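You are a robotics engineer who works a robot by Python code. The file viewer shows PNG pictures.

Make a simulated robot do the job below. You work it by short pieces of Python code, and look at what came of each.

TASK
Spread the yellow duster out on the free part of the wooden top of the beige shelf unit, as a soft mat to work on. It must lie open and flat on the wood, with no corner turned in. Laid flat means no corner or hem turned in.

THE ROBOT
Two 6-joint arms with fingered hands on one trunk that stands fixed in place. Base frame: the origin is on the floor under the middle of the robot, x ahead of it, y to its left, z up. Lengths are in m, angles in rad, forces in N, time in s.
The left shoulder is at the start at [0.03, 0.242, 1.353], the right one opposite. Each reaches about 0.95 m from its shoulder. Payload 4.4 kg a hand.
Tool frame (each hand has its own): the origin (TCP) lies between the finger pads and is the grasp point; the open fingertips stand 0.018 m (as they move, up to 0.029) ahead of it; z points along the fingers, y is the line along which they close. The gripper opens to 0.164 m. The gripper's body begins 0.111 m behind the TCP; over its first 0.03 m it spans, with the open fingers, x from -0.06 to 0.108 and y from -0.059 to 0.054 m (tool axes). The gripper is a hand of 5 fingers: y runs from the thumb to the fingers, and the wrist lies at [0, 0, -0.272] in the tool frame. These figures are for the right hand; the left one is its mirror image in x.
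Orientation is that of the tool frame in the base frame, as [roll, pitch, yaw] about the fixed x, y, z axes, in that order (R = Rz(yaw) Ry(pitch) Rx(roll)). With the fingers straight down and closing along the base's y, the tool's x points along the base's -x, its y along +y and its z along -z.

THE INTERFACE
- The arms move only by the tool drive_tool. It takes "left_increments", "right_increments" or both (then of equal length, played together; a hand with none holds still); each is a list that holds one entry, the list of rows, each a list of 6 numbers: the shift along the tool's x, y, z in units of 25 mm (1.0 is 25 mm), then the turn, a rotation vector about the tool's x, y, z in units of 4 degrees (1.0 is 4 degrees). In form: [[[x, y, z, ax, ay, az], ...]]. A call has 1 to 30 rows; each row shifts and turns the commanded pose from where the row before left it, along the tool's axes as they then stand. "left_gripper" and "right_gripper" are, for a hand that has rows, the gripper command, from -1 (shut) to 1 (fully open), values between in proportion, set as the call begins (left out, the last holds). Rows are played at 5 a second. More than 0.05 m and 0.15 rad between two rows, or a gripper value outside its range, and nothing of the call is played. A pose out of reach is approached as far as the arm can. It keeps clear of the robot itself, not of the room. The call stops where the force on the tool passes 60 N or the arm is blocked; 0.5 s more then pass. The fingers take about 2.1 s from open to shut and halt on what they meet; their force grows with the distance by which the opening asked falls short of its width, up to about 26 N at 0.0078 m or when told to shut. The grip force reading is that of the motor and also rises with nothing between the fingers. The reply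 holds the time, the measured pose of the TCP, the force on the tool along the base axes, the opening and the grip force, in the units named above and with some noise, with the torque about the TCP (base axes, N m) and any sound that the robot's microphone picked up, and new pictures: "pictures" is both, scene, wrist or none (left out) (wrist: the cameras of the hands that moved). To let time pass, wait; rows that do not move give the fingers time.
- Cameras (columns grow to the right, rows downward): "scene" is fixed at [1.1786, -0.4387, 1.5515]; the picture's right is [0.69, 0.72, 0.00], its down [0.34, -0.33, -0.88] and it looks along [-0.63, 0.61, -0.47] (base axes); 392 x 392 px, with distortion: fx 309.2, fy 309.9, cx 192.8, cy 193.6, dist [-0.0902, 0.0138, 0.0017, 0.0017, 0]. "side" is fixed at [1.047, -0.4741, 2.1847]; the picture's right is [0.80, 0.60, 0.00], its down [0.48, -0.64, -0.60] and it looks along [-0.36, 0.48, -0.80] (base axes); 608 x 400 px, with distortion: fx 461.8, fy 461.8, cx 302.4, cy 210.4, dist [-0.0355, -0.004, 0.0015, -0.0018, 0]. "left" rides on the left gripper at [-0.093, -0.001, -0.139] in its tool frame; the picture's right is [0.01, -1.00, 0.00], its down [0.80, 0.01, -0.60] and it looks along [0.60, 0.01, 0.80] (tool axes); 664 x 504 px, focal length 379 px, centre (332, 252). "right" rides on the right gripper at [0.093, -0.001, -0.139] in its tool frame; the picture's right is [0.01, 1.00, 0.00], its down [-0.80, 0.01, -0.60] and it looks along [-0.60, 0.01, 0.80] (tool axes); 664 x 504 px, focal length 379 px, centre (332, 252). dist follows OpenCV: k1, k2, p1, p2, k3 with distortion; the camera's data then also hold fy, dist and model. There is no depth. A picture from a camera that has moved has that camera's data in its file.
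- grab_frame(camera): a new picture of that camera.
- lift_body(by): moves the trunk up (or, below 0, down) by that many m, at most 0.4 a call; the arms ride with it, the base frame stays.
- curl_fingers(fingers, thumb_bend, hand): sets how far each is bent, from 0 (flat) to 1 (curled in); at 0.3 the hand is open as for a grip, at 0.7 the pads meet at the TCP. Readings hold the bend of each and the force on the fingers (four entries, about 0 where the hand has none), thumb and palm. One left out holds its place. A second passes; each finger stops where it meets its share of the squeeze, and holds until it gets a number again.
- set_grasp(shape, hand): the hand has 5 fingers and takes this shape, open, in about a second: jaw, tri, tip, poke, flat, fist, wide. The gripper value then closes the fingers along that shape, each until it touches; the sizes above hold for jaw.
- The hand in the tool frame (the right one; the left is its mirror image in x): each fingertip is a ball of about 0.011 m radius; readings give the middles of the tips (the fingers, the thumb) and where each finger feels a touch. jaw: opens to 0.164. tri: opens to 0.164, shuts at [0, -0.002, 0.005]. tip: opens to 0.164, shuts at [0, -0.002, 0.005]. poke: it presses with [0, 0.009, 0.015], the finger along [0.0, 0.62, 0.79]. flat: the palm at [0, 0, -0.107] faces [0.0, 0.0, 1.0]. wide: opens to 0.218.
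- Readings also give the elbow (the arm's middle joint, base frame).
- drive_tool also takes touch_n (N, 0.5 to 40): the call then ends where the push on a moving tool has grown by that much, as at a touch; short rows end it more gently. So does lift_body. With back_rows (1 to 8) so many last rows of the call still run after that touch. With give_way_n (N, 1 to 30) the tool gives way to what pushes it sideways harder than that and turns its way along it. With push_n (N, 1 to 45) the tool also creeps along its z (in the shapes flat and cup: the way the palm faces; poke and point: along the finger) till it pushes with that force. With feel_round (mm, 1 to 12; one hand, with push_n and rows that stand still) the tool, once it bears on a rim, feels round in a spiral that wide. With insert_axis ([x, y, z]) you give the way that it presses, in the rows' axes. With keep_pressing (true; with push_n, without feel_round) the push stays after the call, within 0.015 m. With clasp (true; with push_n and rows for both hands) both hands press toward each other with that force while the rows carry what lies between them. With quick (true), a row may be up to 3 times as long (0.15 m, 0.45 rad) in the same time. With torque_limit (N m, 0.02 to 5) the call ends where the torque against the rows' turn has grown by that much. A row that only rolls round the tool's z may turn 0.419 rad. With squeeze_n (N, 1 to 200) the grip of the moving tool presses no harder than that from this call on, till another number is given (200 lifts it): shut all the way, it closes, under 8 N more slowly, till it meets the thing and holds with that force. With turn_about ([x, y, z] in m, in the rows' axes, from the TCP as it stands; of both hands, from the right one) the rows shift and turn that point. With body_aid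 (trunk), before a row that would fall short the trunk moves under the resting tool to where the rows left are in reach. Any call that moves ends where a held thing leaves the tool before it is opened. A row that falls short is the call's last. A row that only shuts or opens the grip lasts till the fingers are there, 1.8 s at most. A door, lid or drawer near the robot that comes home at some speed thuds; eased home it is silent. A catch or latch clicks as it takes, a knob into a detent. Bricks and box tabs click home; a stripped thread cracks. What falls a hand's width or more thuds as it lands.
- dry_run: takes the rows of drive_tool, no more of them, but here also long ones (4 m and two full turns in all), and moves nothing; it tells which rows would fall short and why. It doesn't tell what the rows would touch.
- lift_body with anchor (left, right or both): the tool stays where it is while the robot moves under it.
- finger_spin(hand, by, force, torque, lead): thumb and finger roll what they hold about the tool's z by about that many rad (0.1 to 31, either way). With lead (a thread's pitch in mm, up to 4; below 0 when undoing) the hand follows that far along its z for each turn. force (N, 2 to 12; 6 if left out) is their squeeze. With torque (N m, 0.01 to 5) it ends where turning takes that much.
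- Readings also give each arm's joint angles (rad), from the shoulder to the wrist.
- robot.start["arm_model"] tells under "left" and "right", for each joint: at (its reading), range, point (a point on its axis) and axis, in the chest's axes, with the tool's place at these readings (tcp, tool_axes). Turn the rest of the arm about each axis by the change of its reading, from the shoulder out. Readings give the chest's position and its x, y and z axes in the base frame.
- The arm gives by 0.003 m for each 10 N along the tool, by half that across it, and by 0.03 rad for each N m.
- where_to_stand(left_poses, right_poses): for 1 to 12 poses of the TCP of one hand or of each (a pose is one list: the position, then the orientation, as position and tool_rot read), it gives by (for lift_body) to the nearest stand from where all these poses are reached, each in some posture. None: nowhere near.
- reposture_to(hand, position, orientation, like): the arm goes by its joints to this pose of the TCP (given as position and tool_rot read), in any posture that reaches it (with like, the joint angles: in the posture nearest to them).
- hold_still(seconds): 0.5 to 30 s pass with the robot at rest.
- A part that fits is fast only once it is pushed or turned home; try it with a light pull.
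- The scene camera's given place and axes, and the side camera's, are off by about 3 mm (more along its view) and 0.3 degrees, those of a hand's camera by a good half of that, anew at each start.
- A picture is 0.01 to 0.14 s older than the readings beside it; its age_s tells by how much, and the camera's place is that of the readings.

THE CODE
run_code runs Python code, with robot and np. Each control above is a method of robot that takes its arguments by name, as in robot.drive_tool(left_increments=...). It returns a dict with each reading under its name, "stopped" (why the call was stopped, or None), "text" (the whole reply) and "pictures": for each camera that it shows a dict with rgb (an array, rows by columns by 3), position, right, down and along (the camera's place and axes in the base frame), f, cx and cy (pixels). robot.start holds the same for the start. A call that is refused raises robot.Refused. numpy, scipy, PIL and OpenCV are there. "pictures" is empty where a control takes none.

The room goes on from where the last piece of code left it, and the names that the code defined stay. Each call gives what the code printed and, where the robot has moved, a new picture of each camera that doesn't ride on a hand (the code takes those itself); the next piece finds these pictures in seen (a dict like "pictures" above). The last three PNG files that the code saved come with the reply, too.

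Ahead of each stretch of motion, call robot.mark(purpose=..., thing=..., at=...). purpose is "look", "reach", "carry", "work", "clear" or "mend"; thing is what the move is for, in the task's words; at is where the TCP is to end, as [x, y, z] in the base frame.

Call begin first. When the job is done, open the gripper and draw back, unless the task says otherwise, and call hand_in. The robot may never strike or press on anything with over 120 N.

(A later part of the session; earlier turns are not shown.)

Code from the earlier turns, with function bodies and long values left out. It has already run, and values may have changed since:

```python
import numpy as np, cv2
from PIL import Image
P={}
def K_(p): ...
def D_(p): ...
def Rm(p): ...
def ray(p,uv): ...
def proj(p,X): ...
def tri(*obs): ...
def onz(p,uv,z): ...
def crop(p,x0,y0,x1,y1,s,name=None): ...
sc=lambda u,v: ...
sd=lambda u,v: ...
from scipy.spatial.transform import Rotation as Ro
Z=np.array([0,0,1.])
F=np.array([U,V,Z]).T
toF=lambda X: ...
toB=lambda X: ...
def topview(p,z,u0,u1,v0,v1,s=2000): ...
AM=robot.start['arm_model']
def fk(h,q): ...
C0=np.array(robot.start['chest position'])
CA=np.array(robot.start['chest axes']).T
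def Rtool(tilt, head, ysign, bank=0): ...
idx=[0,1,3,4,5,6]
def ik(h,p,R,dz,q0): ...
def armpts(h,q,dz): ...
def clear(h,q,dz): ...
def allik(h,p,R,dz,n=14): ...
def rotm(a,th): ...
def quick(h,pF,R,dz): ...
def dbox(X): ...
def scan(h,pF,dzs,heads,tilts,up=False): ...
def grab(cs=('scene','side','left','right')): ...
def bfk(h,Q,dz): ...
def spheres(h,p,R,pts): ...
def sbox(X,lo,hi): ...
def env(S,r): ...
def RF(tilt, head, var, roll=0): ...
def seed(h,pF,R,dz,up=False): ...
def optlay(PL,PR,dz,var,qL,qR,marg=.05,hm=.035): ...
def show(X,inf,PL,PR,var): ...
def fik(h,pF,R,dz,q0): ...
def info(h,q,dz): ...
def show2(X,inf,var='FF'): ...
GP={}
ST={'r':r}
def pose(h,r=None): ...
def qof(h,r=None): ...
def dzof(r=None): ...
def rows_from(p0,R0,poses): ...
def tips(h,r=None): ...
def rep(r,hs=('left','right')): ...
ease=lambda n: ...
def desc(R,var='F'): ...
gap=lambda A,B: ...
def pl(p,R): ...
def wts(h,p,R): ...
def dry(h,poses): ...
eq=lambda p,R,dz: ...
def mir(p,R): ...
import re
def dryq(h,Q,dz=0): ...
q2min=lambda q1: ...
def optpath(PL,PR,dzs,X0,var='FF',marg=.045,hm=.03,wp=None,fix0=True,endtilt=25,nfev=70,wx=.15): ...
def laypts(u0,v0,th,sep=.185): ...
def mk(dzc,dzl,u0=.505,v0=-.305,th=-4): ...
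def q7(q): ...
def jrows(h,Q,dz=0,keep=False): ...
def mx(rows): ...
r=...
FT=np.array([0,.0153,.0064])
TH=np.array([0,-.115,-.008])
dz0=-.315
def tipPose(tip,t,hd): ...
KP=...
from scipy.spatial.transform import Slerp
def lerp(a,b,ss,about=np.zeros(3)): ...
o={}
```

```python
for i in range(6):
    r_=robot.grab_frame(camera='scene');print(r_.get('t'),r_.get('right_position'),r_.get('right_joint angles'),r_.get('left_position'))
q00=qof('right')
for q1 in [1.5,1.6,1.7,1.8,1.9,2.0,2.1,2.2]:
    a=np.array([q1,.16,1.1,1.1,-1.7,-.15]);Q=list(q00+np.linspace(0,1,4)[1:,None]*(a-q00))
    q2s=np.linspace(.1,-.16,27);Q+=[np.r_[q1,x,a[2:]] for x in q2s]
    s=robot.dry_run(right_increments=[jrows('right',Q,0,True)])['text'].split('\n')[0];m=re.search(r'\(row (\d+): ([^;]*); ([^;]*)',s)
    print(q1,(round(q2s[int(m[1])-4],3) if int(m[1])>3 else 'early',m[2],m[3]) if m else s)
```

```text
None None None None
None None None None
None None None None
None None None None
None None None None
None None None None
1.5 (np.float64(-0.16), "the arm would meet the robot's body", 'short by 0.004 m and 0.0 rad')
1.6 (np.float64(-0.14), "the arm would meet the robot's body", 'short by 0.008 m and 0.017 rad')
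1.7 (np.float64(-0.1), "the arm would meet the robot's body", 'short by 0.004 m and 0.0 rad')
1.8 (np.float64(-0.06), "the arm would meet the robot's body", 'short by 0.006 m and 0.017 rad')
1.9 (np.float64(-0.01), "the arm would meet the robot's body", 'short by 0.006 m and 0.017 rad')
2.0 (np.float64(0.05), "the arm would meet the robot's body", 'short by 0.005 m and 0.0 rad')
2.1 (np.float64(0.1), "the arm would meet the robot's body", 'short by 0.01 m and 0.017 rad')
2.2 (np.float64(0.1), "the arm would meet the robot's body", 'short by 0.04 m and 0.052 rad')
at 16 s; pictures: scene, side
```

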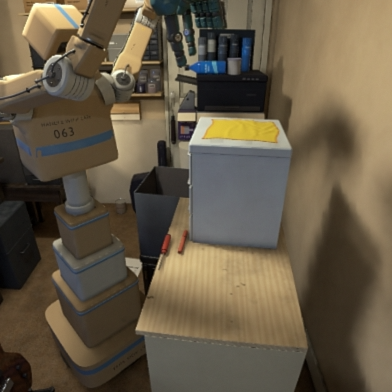

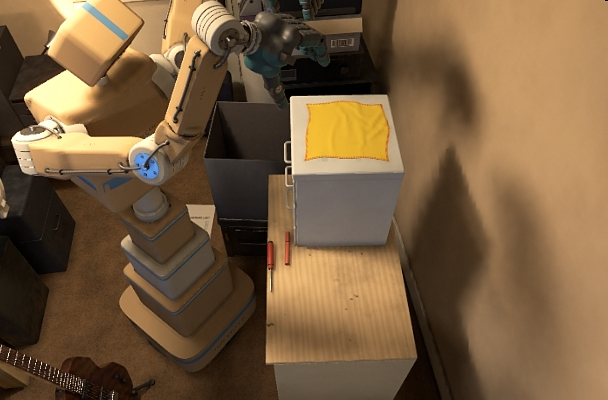

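```python
q2lim=lambda q1:np.interp(q1,[.3,.5,.7,.9,1.1,1.3,1.5,1.6,1.7,1.8,1.9,2.0,2.1,2.2],[-.13,-.16,-.19,-.21,-.21,-.19,-.15,-.125,-.09,-.05,0.,.06,.12,.19])
def thumbclr(p,R):
    pts=[(TH,.012),(np.array([0,-.085,-.048]),.017),(np.array([0,-.06,-.08]),.018)]
    return min(sbox(p+R@a,[.512,-.188,.8],[.826,.146,1.241])-b for a,b in pts)
for dz in [-.1,-.15,-.2,-.25,-.3]:
  print('dz',dz)
  for t in [40,45,50,55,60]:
    row=''
    for hd in [40,45,50,55,60,65,70,80]:
        p,R=tipPose((.573,-.116,1.254),t,hd);q,e=fik('right',p,R,dz,qof('right'))
        row+=' |%d'%hd+(' %+.2f %.1f %+3.0f'%(q[1]-q2lim(q[0]),q[2],1000*thumbclr(p,R)) if e<1e-3 else ' -------------')
    print(t,row)
```

```text
dz -0.1
40  |40 -0.10 1.3  +8 |45 -0.08 1.3  +2 |50 -0.05 1.2  +0 |55 -0.04 1.1  +3 |60 -0.02 1.0  +8 |65 -0.02 0.9 +12 |70 -0.02 0.8 +16 |80 -0.08 0.4 +21
45  |40 -0.10 1.4  +5 |45 -0.07 1.4  -1 |50 -0.04 1.3  -4 |55 -0.02 1.2  -0 |60 -0.00 1.1  +5 |65 +0.01 1.0  +9 |70 +0.01 0.9 +12 |80 -0.03 0.5 +17
50  |40 -0.10 1.5  -0 |45 -0.06 1.4  -6 |50 -0.03 1.4 -11 |55 -0.01 1.3  -6 |60 +0.01 1.2  -2 |65 +0.02 1.1  +2 |70 +0.03 0.9  +5 |80 +0.00 0.5  +9
55  |40 -0.11 1.6  -7 |45 -0.06 1.5 -12 |50 -0.03 1.4 -17 |55 +0.00 1.3 -13 |60 +0.02 1.2  -9 |65 +0.04 1.1  -6 |70 +0.04 1.0  -3 |80 +0.03 0.6  +1
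60  |40 -0.12 1.6 -14 |45 -0.07 1.6 -18 |50 -0.03 1.5 -23 |55 +0.01 1.4 -20 |60 +0.03 1.3 -17 |65 +0.05 1.2 -14 |70 +0.06 1.0 -11 |80 +0.05 0.6  -8
dz -0.15
40  |40 -0.06 1.3  +8 |45 -0.04 1.2  +2 |50 -0.02 1.1  +0 |55 -0.01 1.0  +3 |60 -0.01 0.9  +8 |65 -0.01 0.8 +12 |70 -0.03 0.6 +16 |80 -------------
45  |40 -0.05 1.3  +5 |45 -0.03 1.3  -1 |50 -0.01 1.2  -4 |55 +0.01 1.1  -0 |60 +0.02 1.0  +5 |65 +0.02 0.9  +9 |70 +0.01 0.7 +12 |80 -------------
50  |40 -0.05 1.4  -0 |45 -0.02 1.4  -6 |50 +0.01 1.3 -11 |55 +0.03 1.2  -6 |60 +0.04 1.1  -2 |65 +0.04 1.0  +2 |70 +0.04 0.8  +5 |80 -0.06 0.2  +9
55  |40 -0.05 1.5  -7 |45 -0.01 1.4 -12 |50 +0.02 1.4 -17 |55 +0.04 1.3 -13 |60 +0.05 1.2  -9 |65 +0.06 1.0  -6 |70 +0.06 0.9  -3 |80 +0.01 0.4  +1
60  |40 -0.05 1.6 -14 |45 -0.01 1.5 -18 |50 +0.02 1.4 -23 |55 +0.05 1.3 -20 |60 +0.06 1.2 -17 |65 +0.07 1.1 -14 |70 +0.08 0.9 -11 |80 +0.04 0.5  -8
dz -0.2
40  |40 -0.04 1.1  +8 |45 -0.02 1.1  +2 |50 -0.02 1.0  +0 |55 -0.01 0.9  +3 |60 -0.02 0.8  +8 |65 -0.04 0.6 +12 |70 -0.12 0.3 +16 |80 -------------
45  |40 -0.02 1.2  +5 |45 +0.00 1.2  -1 |50 +0.02 1.1  -4 |55 +0.02 1.0  -0 |60 +0.02 0.9  +5 |65 +0.01 0.7  +9 |70 -0.02 0.5 +12 |80 -------------
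50  |40 -0.00 1.3  -0 |45 +0.02 1.3  -6 |50 +0.04 1.2 -11 |55 +0.05 1.1  -6 |60 +0.05 1.0  -2 |65 +0.05 0.8  +2 |70 +0.03 0.7  +5 |80 -------------
55  |40 +0.00 1.4  -7 |45 +0.03 1.3 -12 |50 +0.05 1.3 -17 |55 +0.07 1.2 -13 |60 +0.07 1.1  -9 |65 +0.07 0.9  -6 |70 +0.06 0.8  -3 |80 -------------
60  |40 +0.00 1.5 -14 |45 +0.03 1.4 -18 |50 +0.06 1.3 -23 |55 +0.08 1.2 -20 |60 +0.09 1.1 -17 |65 +0.09 1.0 -14 |70 +0.09 0.8 -11 |80 -------------
dz -0.25
40  |40 -0.04 1.0  +8 |45 -0.03 0.9  +2 |50 -0.03 0.8  +0 |55 -0.05 0.7  +3 |60 -0.09 0.5  +8 |65 ------------- |70 ------------- |80 -------------
45  |40 -0.00 1.1  +5 |45 +0.01 1.0  -1 |50 +0.02 0.9  -4 |55 +0.01 0.8  -0 |60 -0.01 0.7  +5 |65 -0.06 0.4  +9 |70 ------------- |80 -------------
50  |40 +0.02 1.2  -0 |45 +0.04 1.1  -6 |50 +0.05 1.0 -11 |55 +0.05 0.9  -6 |60 +0.04 0.8  -2 |65 +0.02 0.6  +2 |70 -0.08 0.2  +5 |80 -------------
55  |40 +0.04 1.3  -7 |45 +0.06 1.2 -12 |50 +0.07 1.1 -17 |55 +0.08 1.0 -13 |60 +0.08 0.9  -9 |65 +0.06 0.8  -6 |70 +0.03 0.5  -3 |80 -------------
60  |40 +0.05 1.4 -14 |45 +0.07 1.3 -18 |50 +0.09 1.2 -23 |55 +0.10 1.1 -20 |60 +0.10 1.0 -17 |65 +0.09 0.9 -14 |70 +0.07 0.7 -11 |80 -------------
dz -0.3
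40  |40 -0.08 0.7  +8 |45 -0.09 0.6  +2 |50 -0.12 0.4  +0 |55 ------------- |60 ------------- |65 ------------- |70 ------------- |80 -------------
45  |40 -0.02 0.9  +5 |45 -0.02 0.8  -1 |50 -0.03 0.7  -4 |55 -0.06 0.5  -0 |60 ------------- |65 ------------- |70 ------------- |80 -------------
50  |40 +0.03 1.1  -0 |45 +0.03 1.0  -6 |50 +0.03 0.9 -11 |55 +0.02 0.7  -6 |60 -0.02 0.5  -2 |65 ------------- |70 ------------- |80 -------------
55  |40 +0.05 1.2  -7 |45 +0.07 1.1 -12 |50 +0.07 1.0 -17 |55 +0.07 0.9 -13 |60 +0.05 0.7  -9 |65 -0.00 0.5  -6 |70 ------------- |80 -------------
60  |40 +0.07 1.3 -14 |45 +0.09 1.2 -18 |50 +0.10 1.1 -23 |55 +0.10 1.0 -20 |60 +0.09 0.8 -17 |65 +0.06 0.6 -14 |70 -0.04 0.2 -11 |80 -------------
at 16 s; pictures: none, as the robot has not moved
```

```python
FE=np.array([0,.062,.017])
def tipPose(tip,t,hd,ft=FT):
    R=RF(t,hd,'F');return np.array(tip)-R@ft,R
for dz in [-.26,-.3,-.33]:
  print('dz',dz)
  for tip,ft in [((.576,-.113,1.254),FE),((.512,-.113,1.254),FE),((.512,-.113,1.254),FT)]:
   for t in [50,55,60]:
    row=''
    for hd in [30,35,40,45,50]:
        p,R=tipPose(tip,t,hd,ft);q,e=fik('right',p,R,dz,qof('right'))
        row+=' |%d'%hd+(' %+.2f %.2f %+3.0f'%(q[1]-q2lim(q[0]),q[4],1000*thumbclr(p,R)) if e<1e-3 else ' -------------')
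    print(tip[0],ft[1],t,row)
  for tip in [(.591,.08,1.254),(.515,.08,1.254)]:
   row=''
   for t in [40,43,46,50]:
    g=[]
    for hd in range(-45,1,1):
        p,R=tipPose(tip,t,hd);q,e=fik('left',p,R,dz,[.8,2.4,2.,2.1,-1.4,0.8])
        if e<1e-3 and 2.0<q[1]<2.47 and q[2]<2.47 and abs(q[4])<1.95 and thumbclr(p,R)>.003: g.append(hd)
    row+=' t%d:%s'%(t,(g[0],g[-1]) if g else '-')
   print(' L',tip[0],row)
```

```text
dz -0.26
0.576 0.062 50  |30 +0.01 -1.93 +39 |35 +0.05 -1.90 +33 |40 +0.08 -1.87 +27 |45 +0.10 -1.85 +23 |50 +0.11 -1.83 +22
0.576 0.062 55  |30 +0.00 -1.88 +30 |35 +0.04 -1.84 +24 |40 +0.08 -1.81 +18 |45 +0.11 -1.79 +13 |50 +0.12 -1.77 +11
0.576 0.062 60  |30 -0.01 -1.82 +19 |35 +0.03 -1.78 +14 |40 +0.07 -1.75  +8 |45 +0.11 -1.72  +2 |50 +0.13 -1.71  -0
0.512 0.062 50  |30 +0.04 -2.07 +103 |35 +0.09 -2.03 +97 |40 +0.12 -1.99 +90 |45 +0.15 -1.96 +84 |50 +0.17 -1.94 +78
0.512 0.062 55  |30 +0.03 -2.02 +94 |35 +0.08 -1.97 +88 |40 +0.12 -1.93 +82 |45 +0.15 -1.89 +75 |50 +0.18 -1.87 +69
0.512 0.062 60  |30 +0.01 -1.97 +83 |35 +0.07 -1.91 +78 |40 +0.12 -1.86 +72 |45 +0.15 -1.83 +66 |50 +0.18 -1.80 +59
0.512 0.0153 50  |30 +0.01 -1.99 +70 |35 +0.04 -1.95 +66 |40 +0.07 -1.93 +61 |45 +0.09 -1.90 +55 |50 +0.10 -1.89 +49
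0.512 0.0153 55  |30 +0.01 -1.94 +63 |35 +0.05 -1.90 +59 |40 +0.08 -1.87 +54 |45 +0.10 -1.84 +49 |50 +0.12 -1.83 +44
0.512 0.0153 60  |30 +0.01 -1.89 +55 |35 +0.05 -1.85 +52 |40 +0.08 -1.81 +47 |45 +0.11 -1.78 +43 |50 +0.13 -1.76 +38
 L 0.591  t40:(-27, -14) t43:(-23, -12) t46:(-19, -10) t50:-
 L 0.515  t40:(-29, -18) t43:(-25, -16) t46:(-22, -15) t50:(-19, -13)
dz -0.3
0.576 0.062 50  |30 +0.04 -1.91 +39 |35 +0.07 -1.88 +33 |40 +0.09 -1.85 +27 |45 +0.11 -1.83 +23 |50 +0.12 -1.82 +22
0.576 0.062 55  |30 +0.04 -1.86 +30 |35 +0.08 -1.82 +24 |40 +0.11 -1.79 +18 |45 +0.13 -1.77 +13 |50 +0.14 -1.76 +11
0.576 0.062 60  |30 +0.03 -1.80 +19 |35 +0.07 -1.76 +14 |40 +0.11 -1.73  +8 |45 +0.13 -1.71  +2 |50 +0.15 -1.69  -0
0.512 0.062 50  |30 +0.09 -2.04 +103 |35 +0.12 -2.00 +97 |40 +0.15 -1.96 +90 |45 +0.17 -1.94 +84 |50 +0.19 -1.92 +78
0.512 0.062 55  |30 +0.09 -1.98 +94 |35 +0.13 -1.94 +88 |40 +0.16 -1.90 +82 |45 +0.18 -1.87 +75 |50 +0.20 -1.85 +69
0.512 0.062 60  |30 +0.08 -1.93 +83 |35 +0.12 -1.88 +78 |40 +0.16 -1.83 +72 |45 +0.19 -1.80 +66 |50 +0.21 -1.78 +59
0.512 0.0153 50  |30 +0.03 -1.96 +70 |35 +0.06 -1.92 +66 |40 +0.08 -1.90 +61 |45 +0.10 -1.88 +55 |50 +0.11 -1.87 +49
0.512 0.0153 55  |30 +0.05 -1.91 +63 |35 +0.08 -1.87 +59 |40 +0.10 -1.84 +54 |45 +0.12 -1.82 +49 |50 +0.13 -1.81 +44
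0.512 0.0153 60  |30 +0.05 -1.86 +55 |35 +0.09 -1.82 +52 |40 +0.12 -1.78 +47 |45 +0.14 -1.76 +43 |50 +0.15 -1.74 +38
 L 0.591  t40:(-27, -23) t43:(-26, -20) t46:(-21, -17) t50:-
 L 0.515  t40:(-43, -26) t43:(-37, -24) t46:(-32, -21) t50:(-27, -19)
dz -0.33
0.576 0.062 50  |30 +0.05 -1.89 +39 |35 +0.07 -1.86 +33 |40 +0.09 -1.83 +27 |45 +0.11 -1.82 +23 |50 +0.11 -1.81 +22
0.576 0.062 55  |30 +0.06 -1.84 +30 |35 +0.09 -1.80 +24 |40 +0.11 -1.78 +18 |45 +0.13 -1.76 +13 |50 +0.14 -1.75 +11
0.576 0.062 60  |30 +0.06 -1.78 +19 |35 +0.10 -1.74 +14 |40 +0.13 -1.71  +8 |45 +0.14 -1.69  +2 |50 +0.16 -1.68  -0
0.512 0.062 50  |30 +0.11 -2.01 +103 |35 +0.14 -1.97 +97 |40 +0.16 -1.94 +90 |45 +0.18 -1.92 +84 |50 +0.19 -1.91 +78
0.512 0.062 55  |30 +0.11 -1.96 +94 |35 +0.15 -1.92 +88 |40 +0.18 -1.88 +82 |45 +0.20 -1.85 +75 |50 +0.21 -1.84 +69
0.512 0.062 60  |30 +0.11 -1.90 +83 |35 +0.15 -1.85 +78 |40 +0.19 -1.81 +72 |45 +0.21 -1.79 +66 |50 +0.22 -1.77 +59
0.512 0.0153 50  |30 +0.04 -1.93 +70 |35 +0.07 -1.90 +66 |40 +0.08 -1.88 +61 |45 +0.10 -1.86 +55 |50 +0.10 -1.86 +49
0.512 0.0153 55  |30 +0.06 -1.88 +63 |35 +0.09 -1.85 +59 |40 +0.11 -1.82 +54 |45 +0.13 -1.80 +49 |50 +0.14 -1.79 +44
0.512 0.0153 60  |30 +0.07 -1.83 +55 |35 +0.11 -1.80 +52 |40 +0.13 -1.76 +47 |45 +0.15 -1.74 +43 |50 +0.16 -1.73 +38
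 L 0.591  t40:- t43:- t46:- t50:-
 L 0.515  t40:(-45, -35) t43:(-45, -31) t46:(-43, -28) t50:(-36, -24)
at 16 s; pictures: none, as the robot has not moved
```

```python
dz0=-.29
robot.mark(purpose="reach",thing="yellow duster",at=toB((.54,-.145,1.235)).round(3).tolist())
r=robot.curl_fingers(hand='right',fingers=.45);ST['r']=r
print(r['right_bend'],r['right_fingertips'])
FE=np.array(r['right_fingertips'])[:4].mean(0)*[0,1,1];print(FE)
KP={'L0':((.591,.080,1.254),43,-21.5,FT),'L1':((.515,.080,1.254),47,-24,FT),'R0':((.576,-.113,1.254),56,42,FE),'R1':((.512,-.113,1.254),57,40,FE)}
for k,a in KP.items():
    h='left' if k[0]=='L' else 'right';p,R=tipPose(*a)
    for up in ([0,.018] if k[1]=='0' else [0]):
        q,e=fik(h,p+up*Z,R,dz0,qof(h));print(k,up,q.round(2),'%.4f'%e,'q2 margin %.3f'%(q[1]-q2lim(q[0])),'thumb %.4f'%thumbclr(p,R))
        if up==0: GP[k]=(p,R,q)
o={};o2={}
for h,k,ft in [('left','L',FT),('right','R',FE)]:
    g0=eq(*GP[k+'0'][:2],dz0);g1=eq(*GP[k+'1'][:2],dz0);hv=(g0[0]+.018*Z,g0[1])
    o2[h+'_increments']=[rows_from(*pose(h),lerp(pose(h),hv,ease(4)))]
    o[h+'_increments']=[rows_from(*pose(h),lerp(pose(h),hv,ease(4))+[g0]+lerp(g0,g1,ease(8),ft))]
t=robot.dry_run(**o)['text'].split('\n')[0];print(t)
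if t.startswith('every'):
    r=robot.drive_tool(**o2);rep(r)
    for h in ['left','right']: print(tips(h).round(4))
    if all(tips(h)[4,0]<.498 and tips(h)[:4,2].min()>1.555 for h in ['left','right']):
        r=robot.lift_body(by=dz0);rep(r)
        for h in ['left','right']: print(tips(h).round(4))
        print(r['chest position'],r['chest axes'])
grab()
Image.fromarray(np.hstack([P['left']['rgb'],P['right']['rgb']])).save('hands.png')
crop(P['scene'],130,70,300,190,7,'a.png')
```

```text
[0.52, 0.0] [[0.0428, 0.0481, 0.0087], [0.0136, 0.0479, 0.0094], [-0.0143, 0.0476, 0.0094], [-0.0428, 0.0483, 0.0092], [-0.0002, -0.1163, -0.0089]]
[-0.        0.047975  0.009175]
L0 0 [ 0.73  2.37  1.92  2.07 -1.41  0.73] 0.0000 q2 margin 2.567 thumb 0.0068
L0 0.018 [ 0.68  2.46  1.85  2.15 -1.38  0.66] 0.0000 q2 margin 2.645 thumb 0.0068
L1 0 [ 1.03  2.29  2.12  2.06 -1.56  0.89] 0.0000 q2 margin 2.495 thumb 0.0758
R0 0 [ 1.61 -0.03  1.31  1.05 -1.75 -0.15] 0.0000 q2 margin 0.088 thumb 0.0023
R0 0.018 [ 1.66 -0.01  1.26  1.08 -1.74 -0.15] 0.0000 q2 margin 0.093 thumb 0.0023
R1 0 [ 1.52 -0.02  1.62  1.08 -1.86  0.05] 0.0000 q2 margin 0.127 thumb 0.0670
every row is in reach
t 18.2 stopped None dz -0.001
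left [0.5752 0.0841 1.5563] [ 43. -21.   0.] q [ 0.67  2.48  1.86  2.16 -1.36  0.66] F [-0.3, 0.3, -1.0] open 0.1225 grip 0.1 bend [0.68, 0.01] ff [0.0, 0.0, 0.1, 0.0, 0.0, 0.0]
right [ 0.5485 -0.1357  1.5291] [56. 42. -0.] q [ 1.66 -0.    1.28  1.09 -1.74 -0.15] F [-0.3, 0.5, 0.1] open 0.1697 grip 0.1 bend [0.45, 0.0] ff [0.1, 0.0, 0.1, 0.1, 0.0, 0.0]
[[0.5743 0.0383 1.5623]
 [0.5849 0.065  1.5616]
 [0.595  0.091  1.5626]
 [0.6061 0.1178 1.5624]
 [0.4932 0.1164 1.4833]]
[[ 0.5497 -0.0761  1.5776]
 [ 0.569  -0.0983  1.5773]
 [ 0.5878 -0.118   1.5777]
 [ 0.6081 -0.14    1.5774]
 [ 0.4954 -0.1849  1.4376]]
t 22.2 stopped None dz -0.290
left [0.5743 0.086  1.2688] [ 43. -21.   0.] q [ 0.94  2.37  1.9   2.08 -1.54  0.73] F [-0.1, -0.1, 0.8] open 0.1224 grip 0.1 bend [0.68, 0.01] ff [0.1, 0.0, 0.0, 0.1, 0.0, 0.0]
right [ 0.5477 -0.1368  1.2388] [56. 42. -0.] q [ 1.74  0.    1.38  1.08 -1.79 -0.07] F [0.1, -0.4, -0.1] open 0.1697 grip 0.1 bend [0.45, 0.0] ff [0.0, 0.2, 0.0, 0.0, 0.1, 0.1]
[[0.5734 0.0403 1.2749]
 [0.5841 0.067  1.2742]
 [0.5941 0.093  1.2751]
 [0.6052 0.1198 1.2749]
 [0.4925 0.1182 1.1955]]
[[ 0.5494 -0.0773  1.2875]
 [ 0.5686 -0.0995  1.287 ]
 [ 0.5873 -0.1193  1.2873]
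 [ 0.6075 -0.1415  1.2868]
 [ 0.494  -0.1854  1.1474]]
[0.0332, 0.0039, 1.0605] [[0.9936, -0.0004, -0.1132], [0.0, 1.0, -0.0036], [0.1132, 0.0036, 0.9936]]
at 22 s; pictures: scene, side, hands.png, a.png
```

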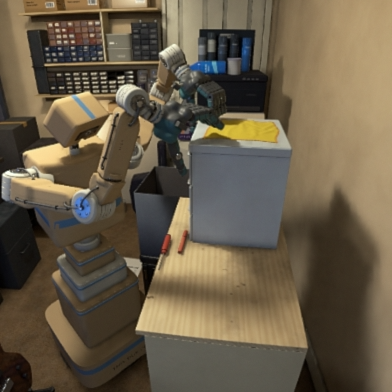

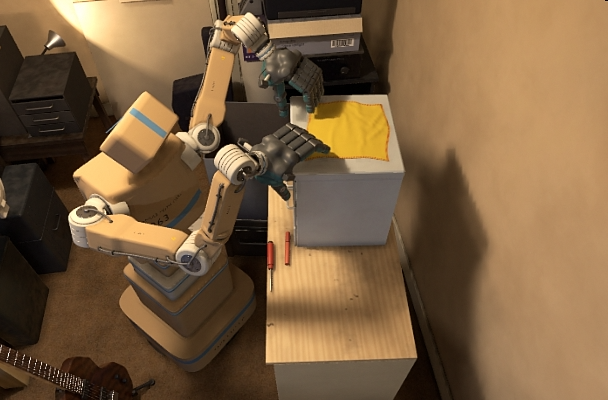

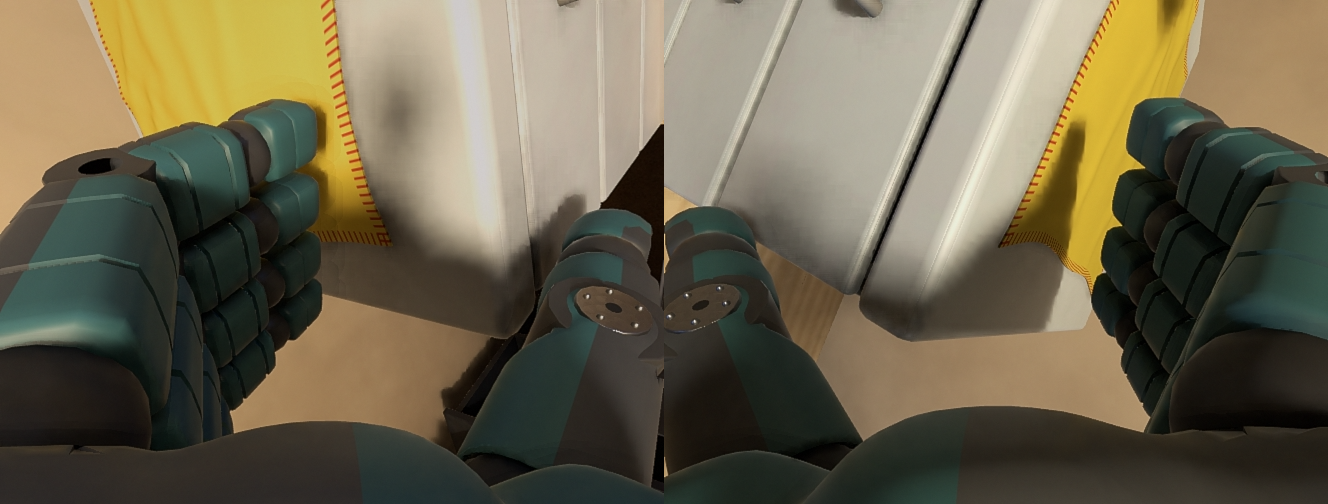

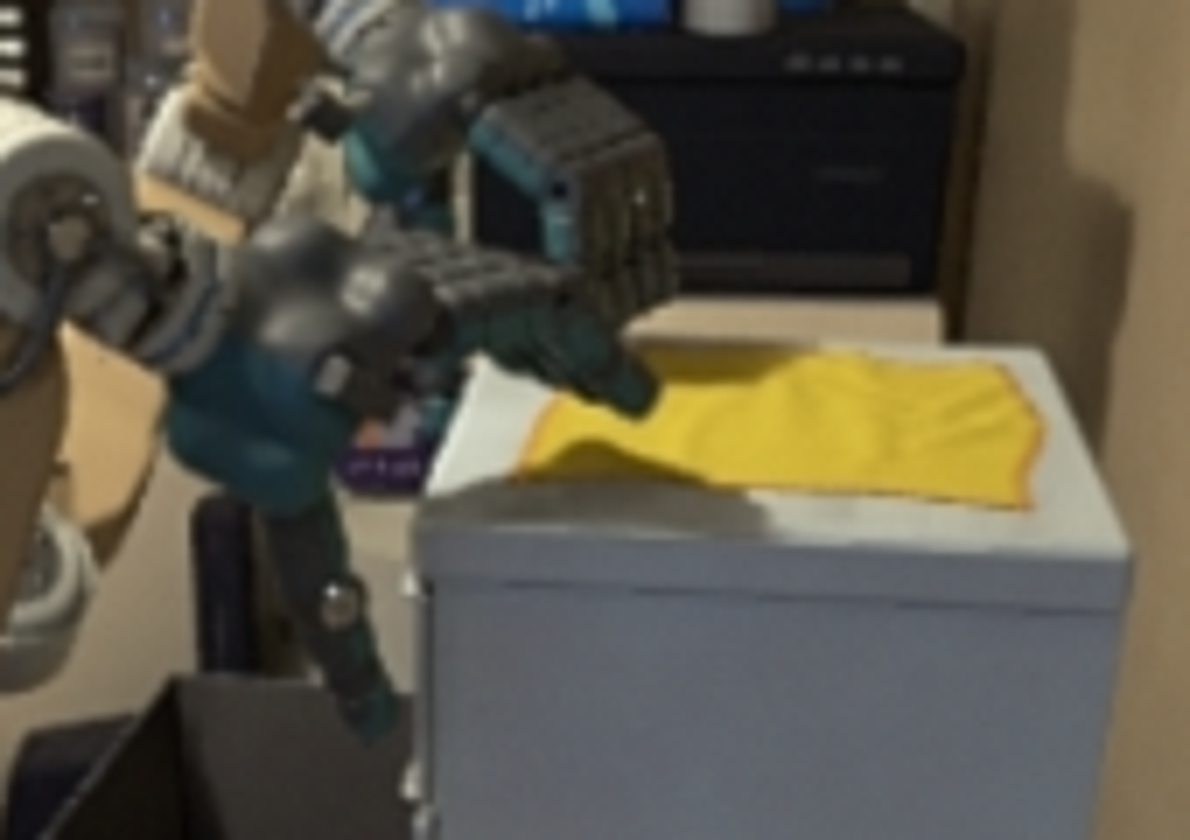

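```python
BOW={-.29:(np.array(r['chest position']),np.array(r['chest axes']).T),0.:(C0,CA),.14:(C0+.14*Z,CA)}
def chest(dz):
    ks=sorted(BOW);dz=np.atleast_1d(dz)
    C=np.stack([np.interp(dz,ks,[BOW[k][0][i] for k in ks]) for i in range(2)]+[C0[2]+dz],1)
    rv=np.stack([np.interp(dz,ks,[Ro.from_matrix(BOW[k][1]).as_rotvec()[i] for k in ks]) for i in range(3)],1)
    return C,Ro.from_rotvec(rv).as_matrix()
def bfk(h,Q,dz):
    m=AM[h];N=len(Q);R=np.tile(np.eye(3),(N,1,1));t=np.zeros((N,3));pts=[]
    for i in range(7):
        p=np.array(m['point'][i]);pts.append(R@p+t)
        if i==2: continue
        a=np.array(m['axis'][i]);a=a/np.linalg.norm(a);th=Q[:,idx.index(i)]-m['at'][i]
        Kx=np.array([[0,-a[2],a[1]],[a[2],0,-a[0]],[-a[1],a[0],0]])
        Ri=np.eye(3)+np.sin(th)[:,None,None]*Kx+(1-np.cos(th))[:,None,None]*(Kx@Kx)
        t=t+np.einsum('nij,nj->ni',R,p-Ri@p);R=R@Ri
    C,A=chest(np.broadcast_to(dz,(N,)));off=toF(C+np.array([0.007,0.002,-0.004]));M=F.T@A
    return off+np.einsum('nij,nj->ni',M,R@np.array(m['tcp'])+t), M@R@np.array(m['tool_axes']).T, off[:,None]+np.einsum('nij,nkj->nki',M,np.stack(pts,1))
for h in ['left','right']: print(h,(bfk(h,qof(h)[None],-.29)[0][0]-pose(h)[0]).round(4),r[h+'_fingertips'])
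FE=np.array(r['right_fingertips'])[:4].mean(0)*[0,1,1];print(FE)
def overlay(c,s=2):
    p=P[c];im=cv2.resize(p['rgb'],None,fx=s,fy=s,interpolation=cv2.INTER_CUBIC)
    vs=np.linspace(-.188,.145,60)
    for (u,z,col) in [(.512,1.241,(255,0,0)),(.522,1.241,(0,255,0)),(.512,1.231,(0,0,255)),(.512,1.21,(255,0,255))]:
        X=toB(np.stack([vs*0+u,vs,vs*0+z],1));ok=((X-p['position'])@p['along'])>.03
        for a in proj(p,X[ok]): cv2.circle(im,tuple(int(np.clip(x,-5e3,5e3)) for x in (a+.5)*s-.5),2,col,-1)
    return im
Image.fromarray(overlay('left')).save('a.png');Image.fromarray(overlay('right')).save('b.png')
Image.fromarray(np.hstack([topview(P['left'],1.241,.48,.63,0,.16,4000),topview(P['right'],1.241,.48,.63,-.2,-.04,4000)[:640]])).save('c.png')
```

```text
left [-0.0017 -0.0009  0.0005] [[-0.0429, 0.0158, 0.0063], [-0.0142, 0.0154, 0.007], [0.0137, 0.0159, 0.0063], [0.0427, 0.0161, 0.0069], [-0.0001, -0.1143, -0.0066]]
right [-0.0013  0.0006  0.0021] [[0.0431, 0.0633, 0.0067], [0.0137, 0.0626, 0.0065], [-0.0135, 0.0632, 0.0069], [-0.0435, 0.0629, 0.0074], [-0.0002, -0.1163, -0.0089]]
[-0.        0.063     0.006875]
at 22 s; pictures: a.png, b.png, c.png
```

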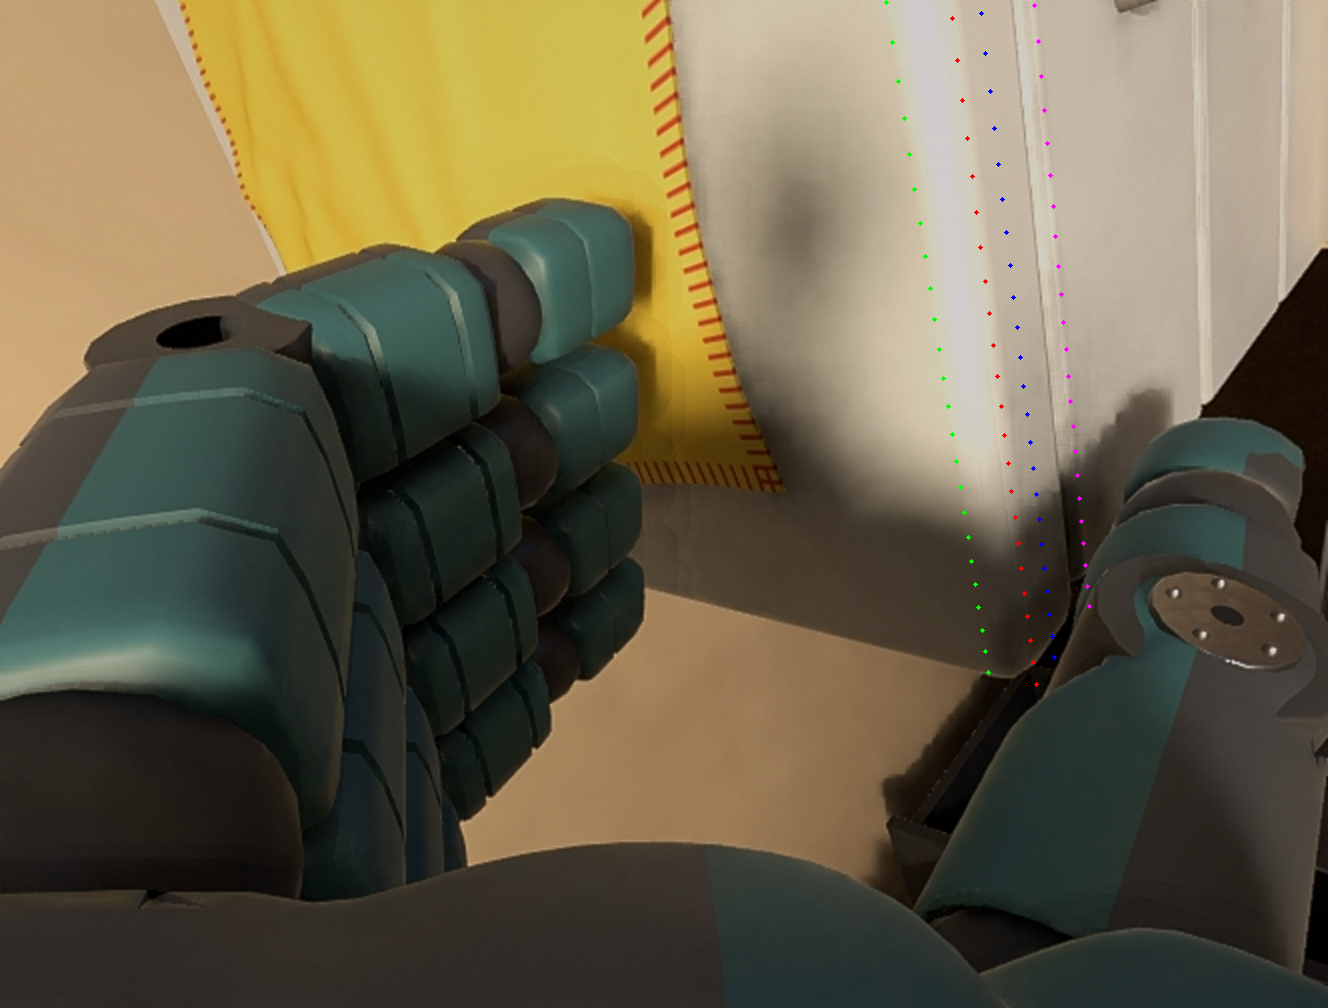

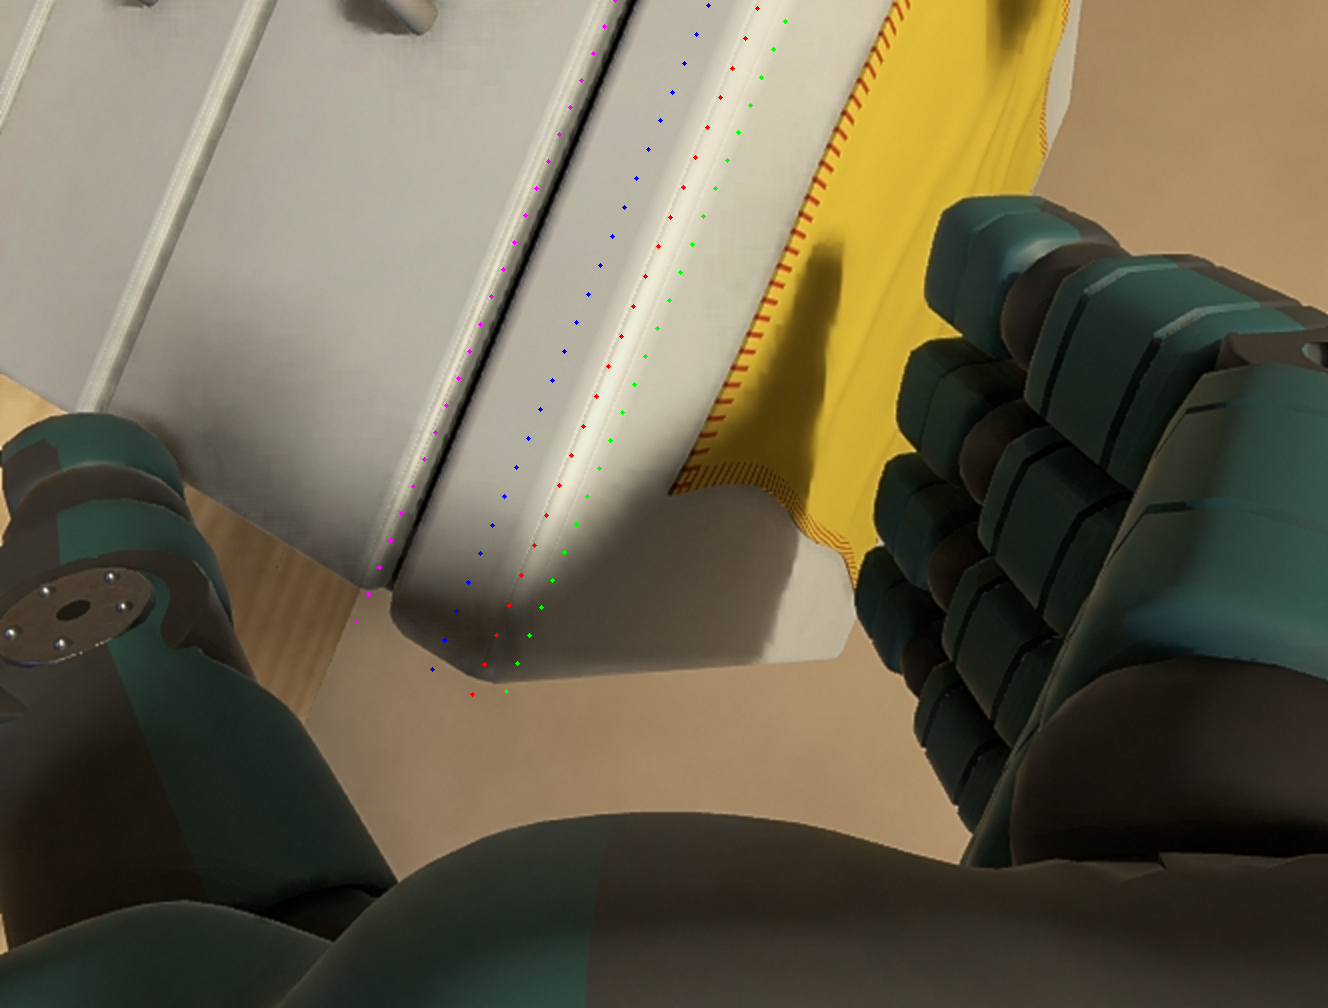

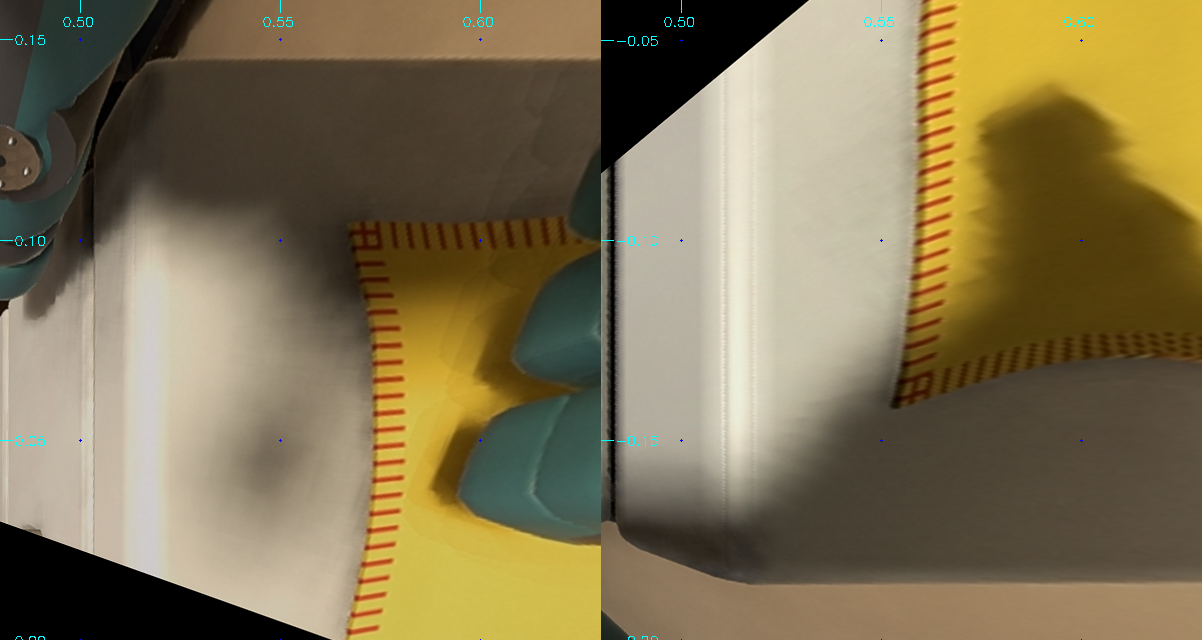

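```python
for t in [47,52,56,60,64]:
    row=''
    for hd in [-30,-26,-22,-18,-14,-10]:
        p,R=tipPose((.515,.08,1.254),t,hd);q,e=fik('left',p,R,dz0,qof('left'))
        row+=' |%d'%hd+(' %.2f/%.2f/%+.2f'%(q[1],q[2],q[4]) if e<1e-3 else ' ---------------')
    print('L',t,row)
for ft in [FE,FT]:
  for t in [56,60,64]:
    row=''
    for hd in [30,35,40,45]:
        p,R=tipPose((.512,-.113,1.254),t,hd,ft);q,e=fik('right',p,R,dz0,qof('right'))
        row+=' |%d'%hd+(' %+.2f/%+.2f'%(q[1]-q2lim(q[0]),q[4]) if e<1e-3 else ' ---------------')
    print('R',t,row)
def shift(h,ds):
    R=pose(h)[1];return [np.r_[R.T@np.array(d)/.025,0,0,0].tolist() for d in ds]
ctr=lambda h:tips(h)[:4].mean(0)
robot.mark(purpose="reach",thing="yellow duster",at=toB(pose('left')[0]+[.004,0,-.021]).round(3).tolist())
dL=np.array([.593,.080,1.262])-ctr('left');dR=np.array([.578,-.113,1.264])-ctr('right');print(dL,dR)
rowsL=shift('left',[dL/5]*5+[(0,0,-.001)]*14);rowsR=shift('right',[dR/5]*5+[(0,0,-.001)]*14)
r=robot.drive_tool(left_increments=[rowsL],right_increments=[rowsR],touch_n=2.5);rep(r)
for h in ['left','right']: print(tips(h).round(4))
print(r['text'])
```

```text
L 47  |-30 --------------- |-26 1.97/2.14/-1.95 |-22 2.26/2.14/-1.69 |-18 2.41/2.14/-1.59 |-14 2.52/2.14/-1.51 |-10 2.62/2.14/-1.46
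L 52  |-30 --------------- |-26 --------------- |-22 --------------- |-18 2.29/2.23/-1.66 |-14 2.46/2.22/-1.53 |-10 2.59/2.22/-1.45
L 56  |-30 --------------- |-26 --------------- |-22 --------------- |-18 2.13/2.30/-1.79 |-14 2.39/2.29/-1.57 |-10 2.55/2.29/-1.45
L 60  |-30 --------------- |-26 --------------- |-22 --------------- |-18 --------------- |-14 2.30/2.36/-1.63 |-10 2.51/2.35/-1.46
L 64  |-30 --------------- |-26 --------------- |-22 --------------- |-18 --------------- |-14 2.15/2.43/-1.76 |-10 2.46/2.42/-1.49
R 56  |30 +0.03/-2.03 |35 +0.08/-1.98 |40 +0.11/-1.93 |45 +0.15/-1.89
R 60  |30 +0.01/-1.99 |35 +0.07/-1.93 |40 +0.11/-1.88 |45 +0.15/-1.84
R 64  |30 -0.01/-1.94 |35 +0.05/-1.88 |40 +0.10/-1.83 |45 +0.14/-1.79
R 56  |30 +0.01/-1.96 |35 +0.05/-1.91 |40 +0.08/-1.88 |45 +0.10/-1.85
R 60  |30 +0.01/-1.92 |35 +0.05/-1.87 |40 +0.09/-1.83 |45 +0.11/-1.80
R 64  |30 +0.01/-1.88 |35 +0.06/-1.82 |40 +0.10/-1.78 |45 +0.12/-1.74
[ 0.00377967  0.00000183 -0.01276375] [-0.00018259 -0.00361336 -0.02315252]
t 25.1 stopped stopped in row 12 (left hand): the force on the tool changed by as much as was asked; the commanded pose now lies on the row's line, as far along as the tool got dz -0.290
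left [0.5781 0.0831 1.2505] [ 43. -21.   0.] q [ 1.    2.26  1.96  1.99 -1.6   0.8 ] F [0.2, -0.3, 1.8] open 0.1225 grip 0.0 bend [0.68, 0.01] ff [0.0, 0.0, 0.0, 0.0, 0.0, 0.0]
right [ 0.5489 -0.1416  1.2121] [56. 42. -0.] q [ 1.66 -0.02  1.44  1.04 -1.8  -0.08] F [0.2, 0.3, 0.0] open 0.1697 grip 0.0 bend [0.45, 0.0] ff [0.0, 0.1, 0.0, 0.0, 0.1, 0.0]
[[0.5772 0.0374 1.2566]
 [0.5879 0.064  1.2559]
 [0.5979 0.09   1.2568]
 [0.609  0.1168 1.2565]
 [0.4961 0.1153 1.1774]]
[[ 0.5506 -0.0821  1.2608]
 [ 0.5698 -0.1044  1.2603]
 [ 0.5885 -0.1242  1.2606]
 [ 0.6087 -0.1463  1.2601]
 [ 0.4952 -0.1902  1.1207]]
t: 25.1
left_position: [0.397, 0.4284, 1.2505]
left_tool_rot: [2.391, -0.002, 1.878]
left_wrist_force: [0.2, -0.3, 1.8]
left_moment: [0.01, -0.05, -0.01]
left_opening: 0.1225
left_grip_force: 0.0
left_shape: fingers
left_bend: [0.68, 0.01]
left_finger forces: [0.0, 0.0, 0.0, 0.0, 0.0, 0.0]
left_fingertips: [[-0.0429, 0.0158, 0.0063], [-0.0142, 0.0154, 0.007], [0.0137, 0.0159, 0.0063], [0.0427, 0.0161, 0.0069], [-0.0001, -0.1143, -0.0066]]
left_joint angles: [1.0, 2.262, 0.0, 1.955, 1.991, -1.604, 0.799]
left_elbow: [-0.0091, 0.5239, 1.2646]
right_position: [0.5157, 0.2354, 1.2121]
right_tool_rot: [2.165, 0.001, 2.983]
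right_wrist_force: [0.2, 0.3, 0.0]
right_moment: [-0.04, 0.03, 0.01]
right_opening: 0.1697
right_grip_force: 0.0
right_shape: fingers
right_bend: [0.45, 0.0]
right_finger forces: [0.0, 0.1, 0.0, 0.0, 0.1, 0.0]
right_fingertips: [[0.0431, 0.0633, 0.0067], [0.0137, 0.0626, 0.0065], [-0.0135, 0.0632, 0.0069], [-0.0435, 0.0629, 0.0074], [-0.0002, -0.1163, -0.0089]]
right_joint angles: [1.665, -0.024, 0.0, 1.445, 1.044, -1.803, -0.08]
right_elbow: [0.4041, -0.1103, 1.0655]
left joints allow a turn about the tool's z of: [3.665, -2.094]
right joints allow a turn about the tool's z of: [2.967, -2.793]
trunk travel left (down, up): [-0.313, 0.428]
chest position: [0.0335, 0.0038, 1.0604]
chest axes: [[0.9935, -0.0004, -0.1135], [0.0, 1.0, -0.0036], [0.1136, 0.0035, 0.9935]]
stopped in row 12 (left hand): the force on the tool changed by as much as was asked; the commanded pose now lies on the row's line, as far along as the tool got
at 25 s; pictures: scene, side
```

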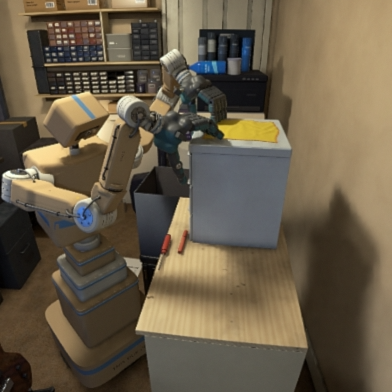

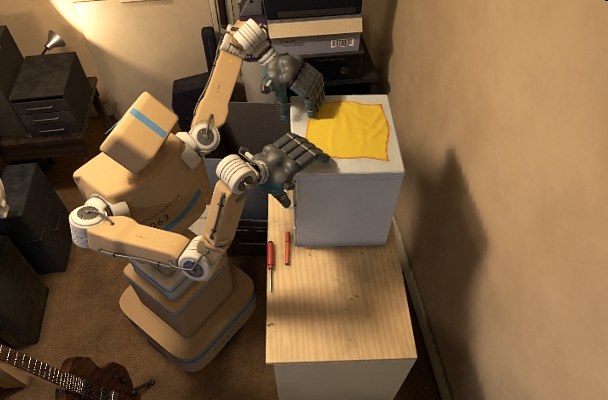

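```python
robot.mark(purpose="reach",thing="yellow duster",at=toB(pose('right')[0]+[0,0,-.005]).round(3).tolist())
r=robot.drive_tool(right_increments=[shift('right',[(0,0,-.001)]*10)],touch_n=2.5);rep(r)
for h in ['left','right']: print(tips(h).round(4),r[h+'_moment'])
grab()
Image.fromarray(np.hstack([P['left']['rgb'],P['right']['rgb']])).save('hands.png')
```

```text
t 26.8 stopped stopped in row 6 (right hand): the force on the tool changed by as much as was asked; the commanded pose now lies on the row's line, as far along as the tool got dz -0.290
left [0.578  0.0831 1.2506] [ 43. -21.   0.] q [ 1.    2.26  1.96  1.99 -1.6   0.8 ] F [0.8, 0.3, 1.5] open 0.1225 grip 0.1 bend [0.68, 0.01] ff [0.0, 0.0, 0.1, 0.0, 0.0, 0.0]
right [ 0.5478 -0.1417  1.2064] [56. 42.  0.] q [ 1.65 -0.03  1.46  1.04 -1.8  -0.08] F [0.2, -0.1, 0.7] open 0.1706 grip 0.1 bend [0.45, 0.0] ff [0.1, 0.1, 0.0, 0.0, 0.1, 0.0]
[[0.5771 0.0373 1.2567]
 [0.5877 0.064  1.256 ]
 [0.5978 0.09   1.2569]
 [0.6089 0.1168 1.2566]
 [0.496  0.1153 1.1775]] [0.0, -0.02, -0.03]
[[ 0.5495 -0.0823  1.2551]
 [ 0.5687 -0.1045  1.2546]
 [ 0.5874 -0.1243  1.2549]
 [ 0.6077 -0.1464  1.2543]
 [ 0.494  -0.1903  1.115 ]] [0.1, -0.03, -0.01]
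at 27 s; pictures: scene, side, hands.png
```

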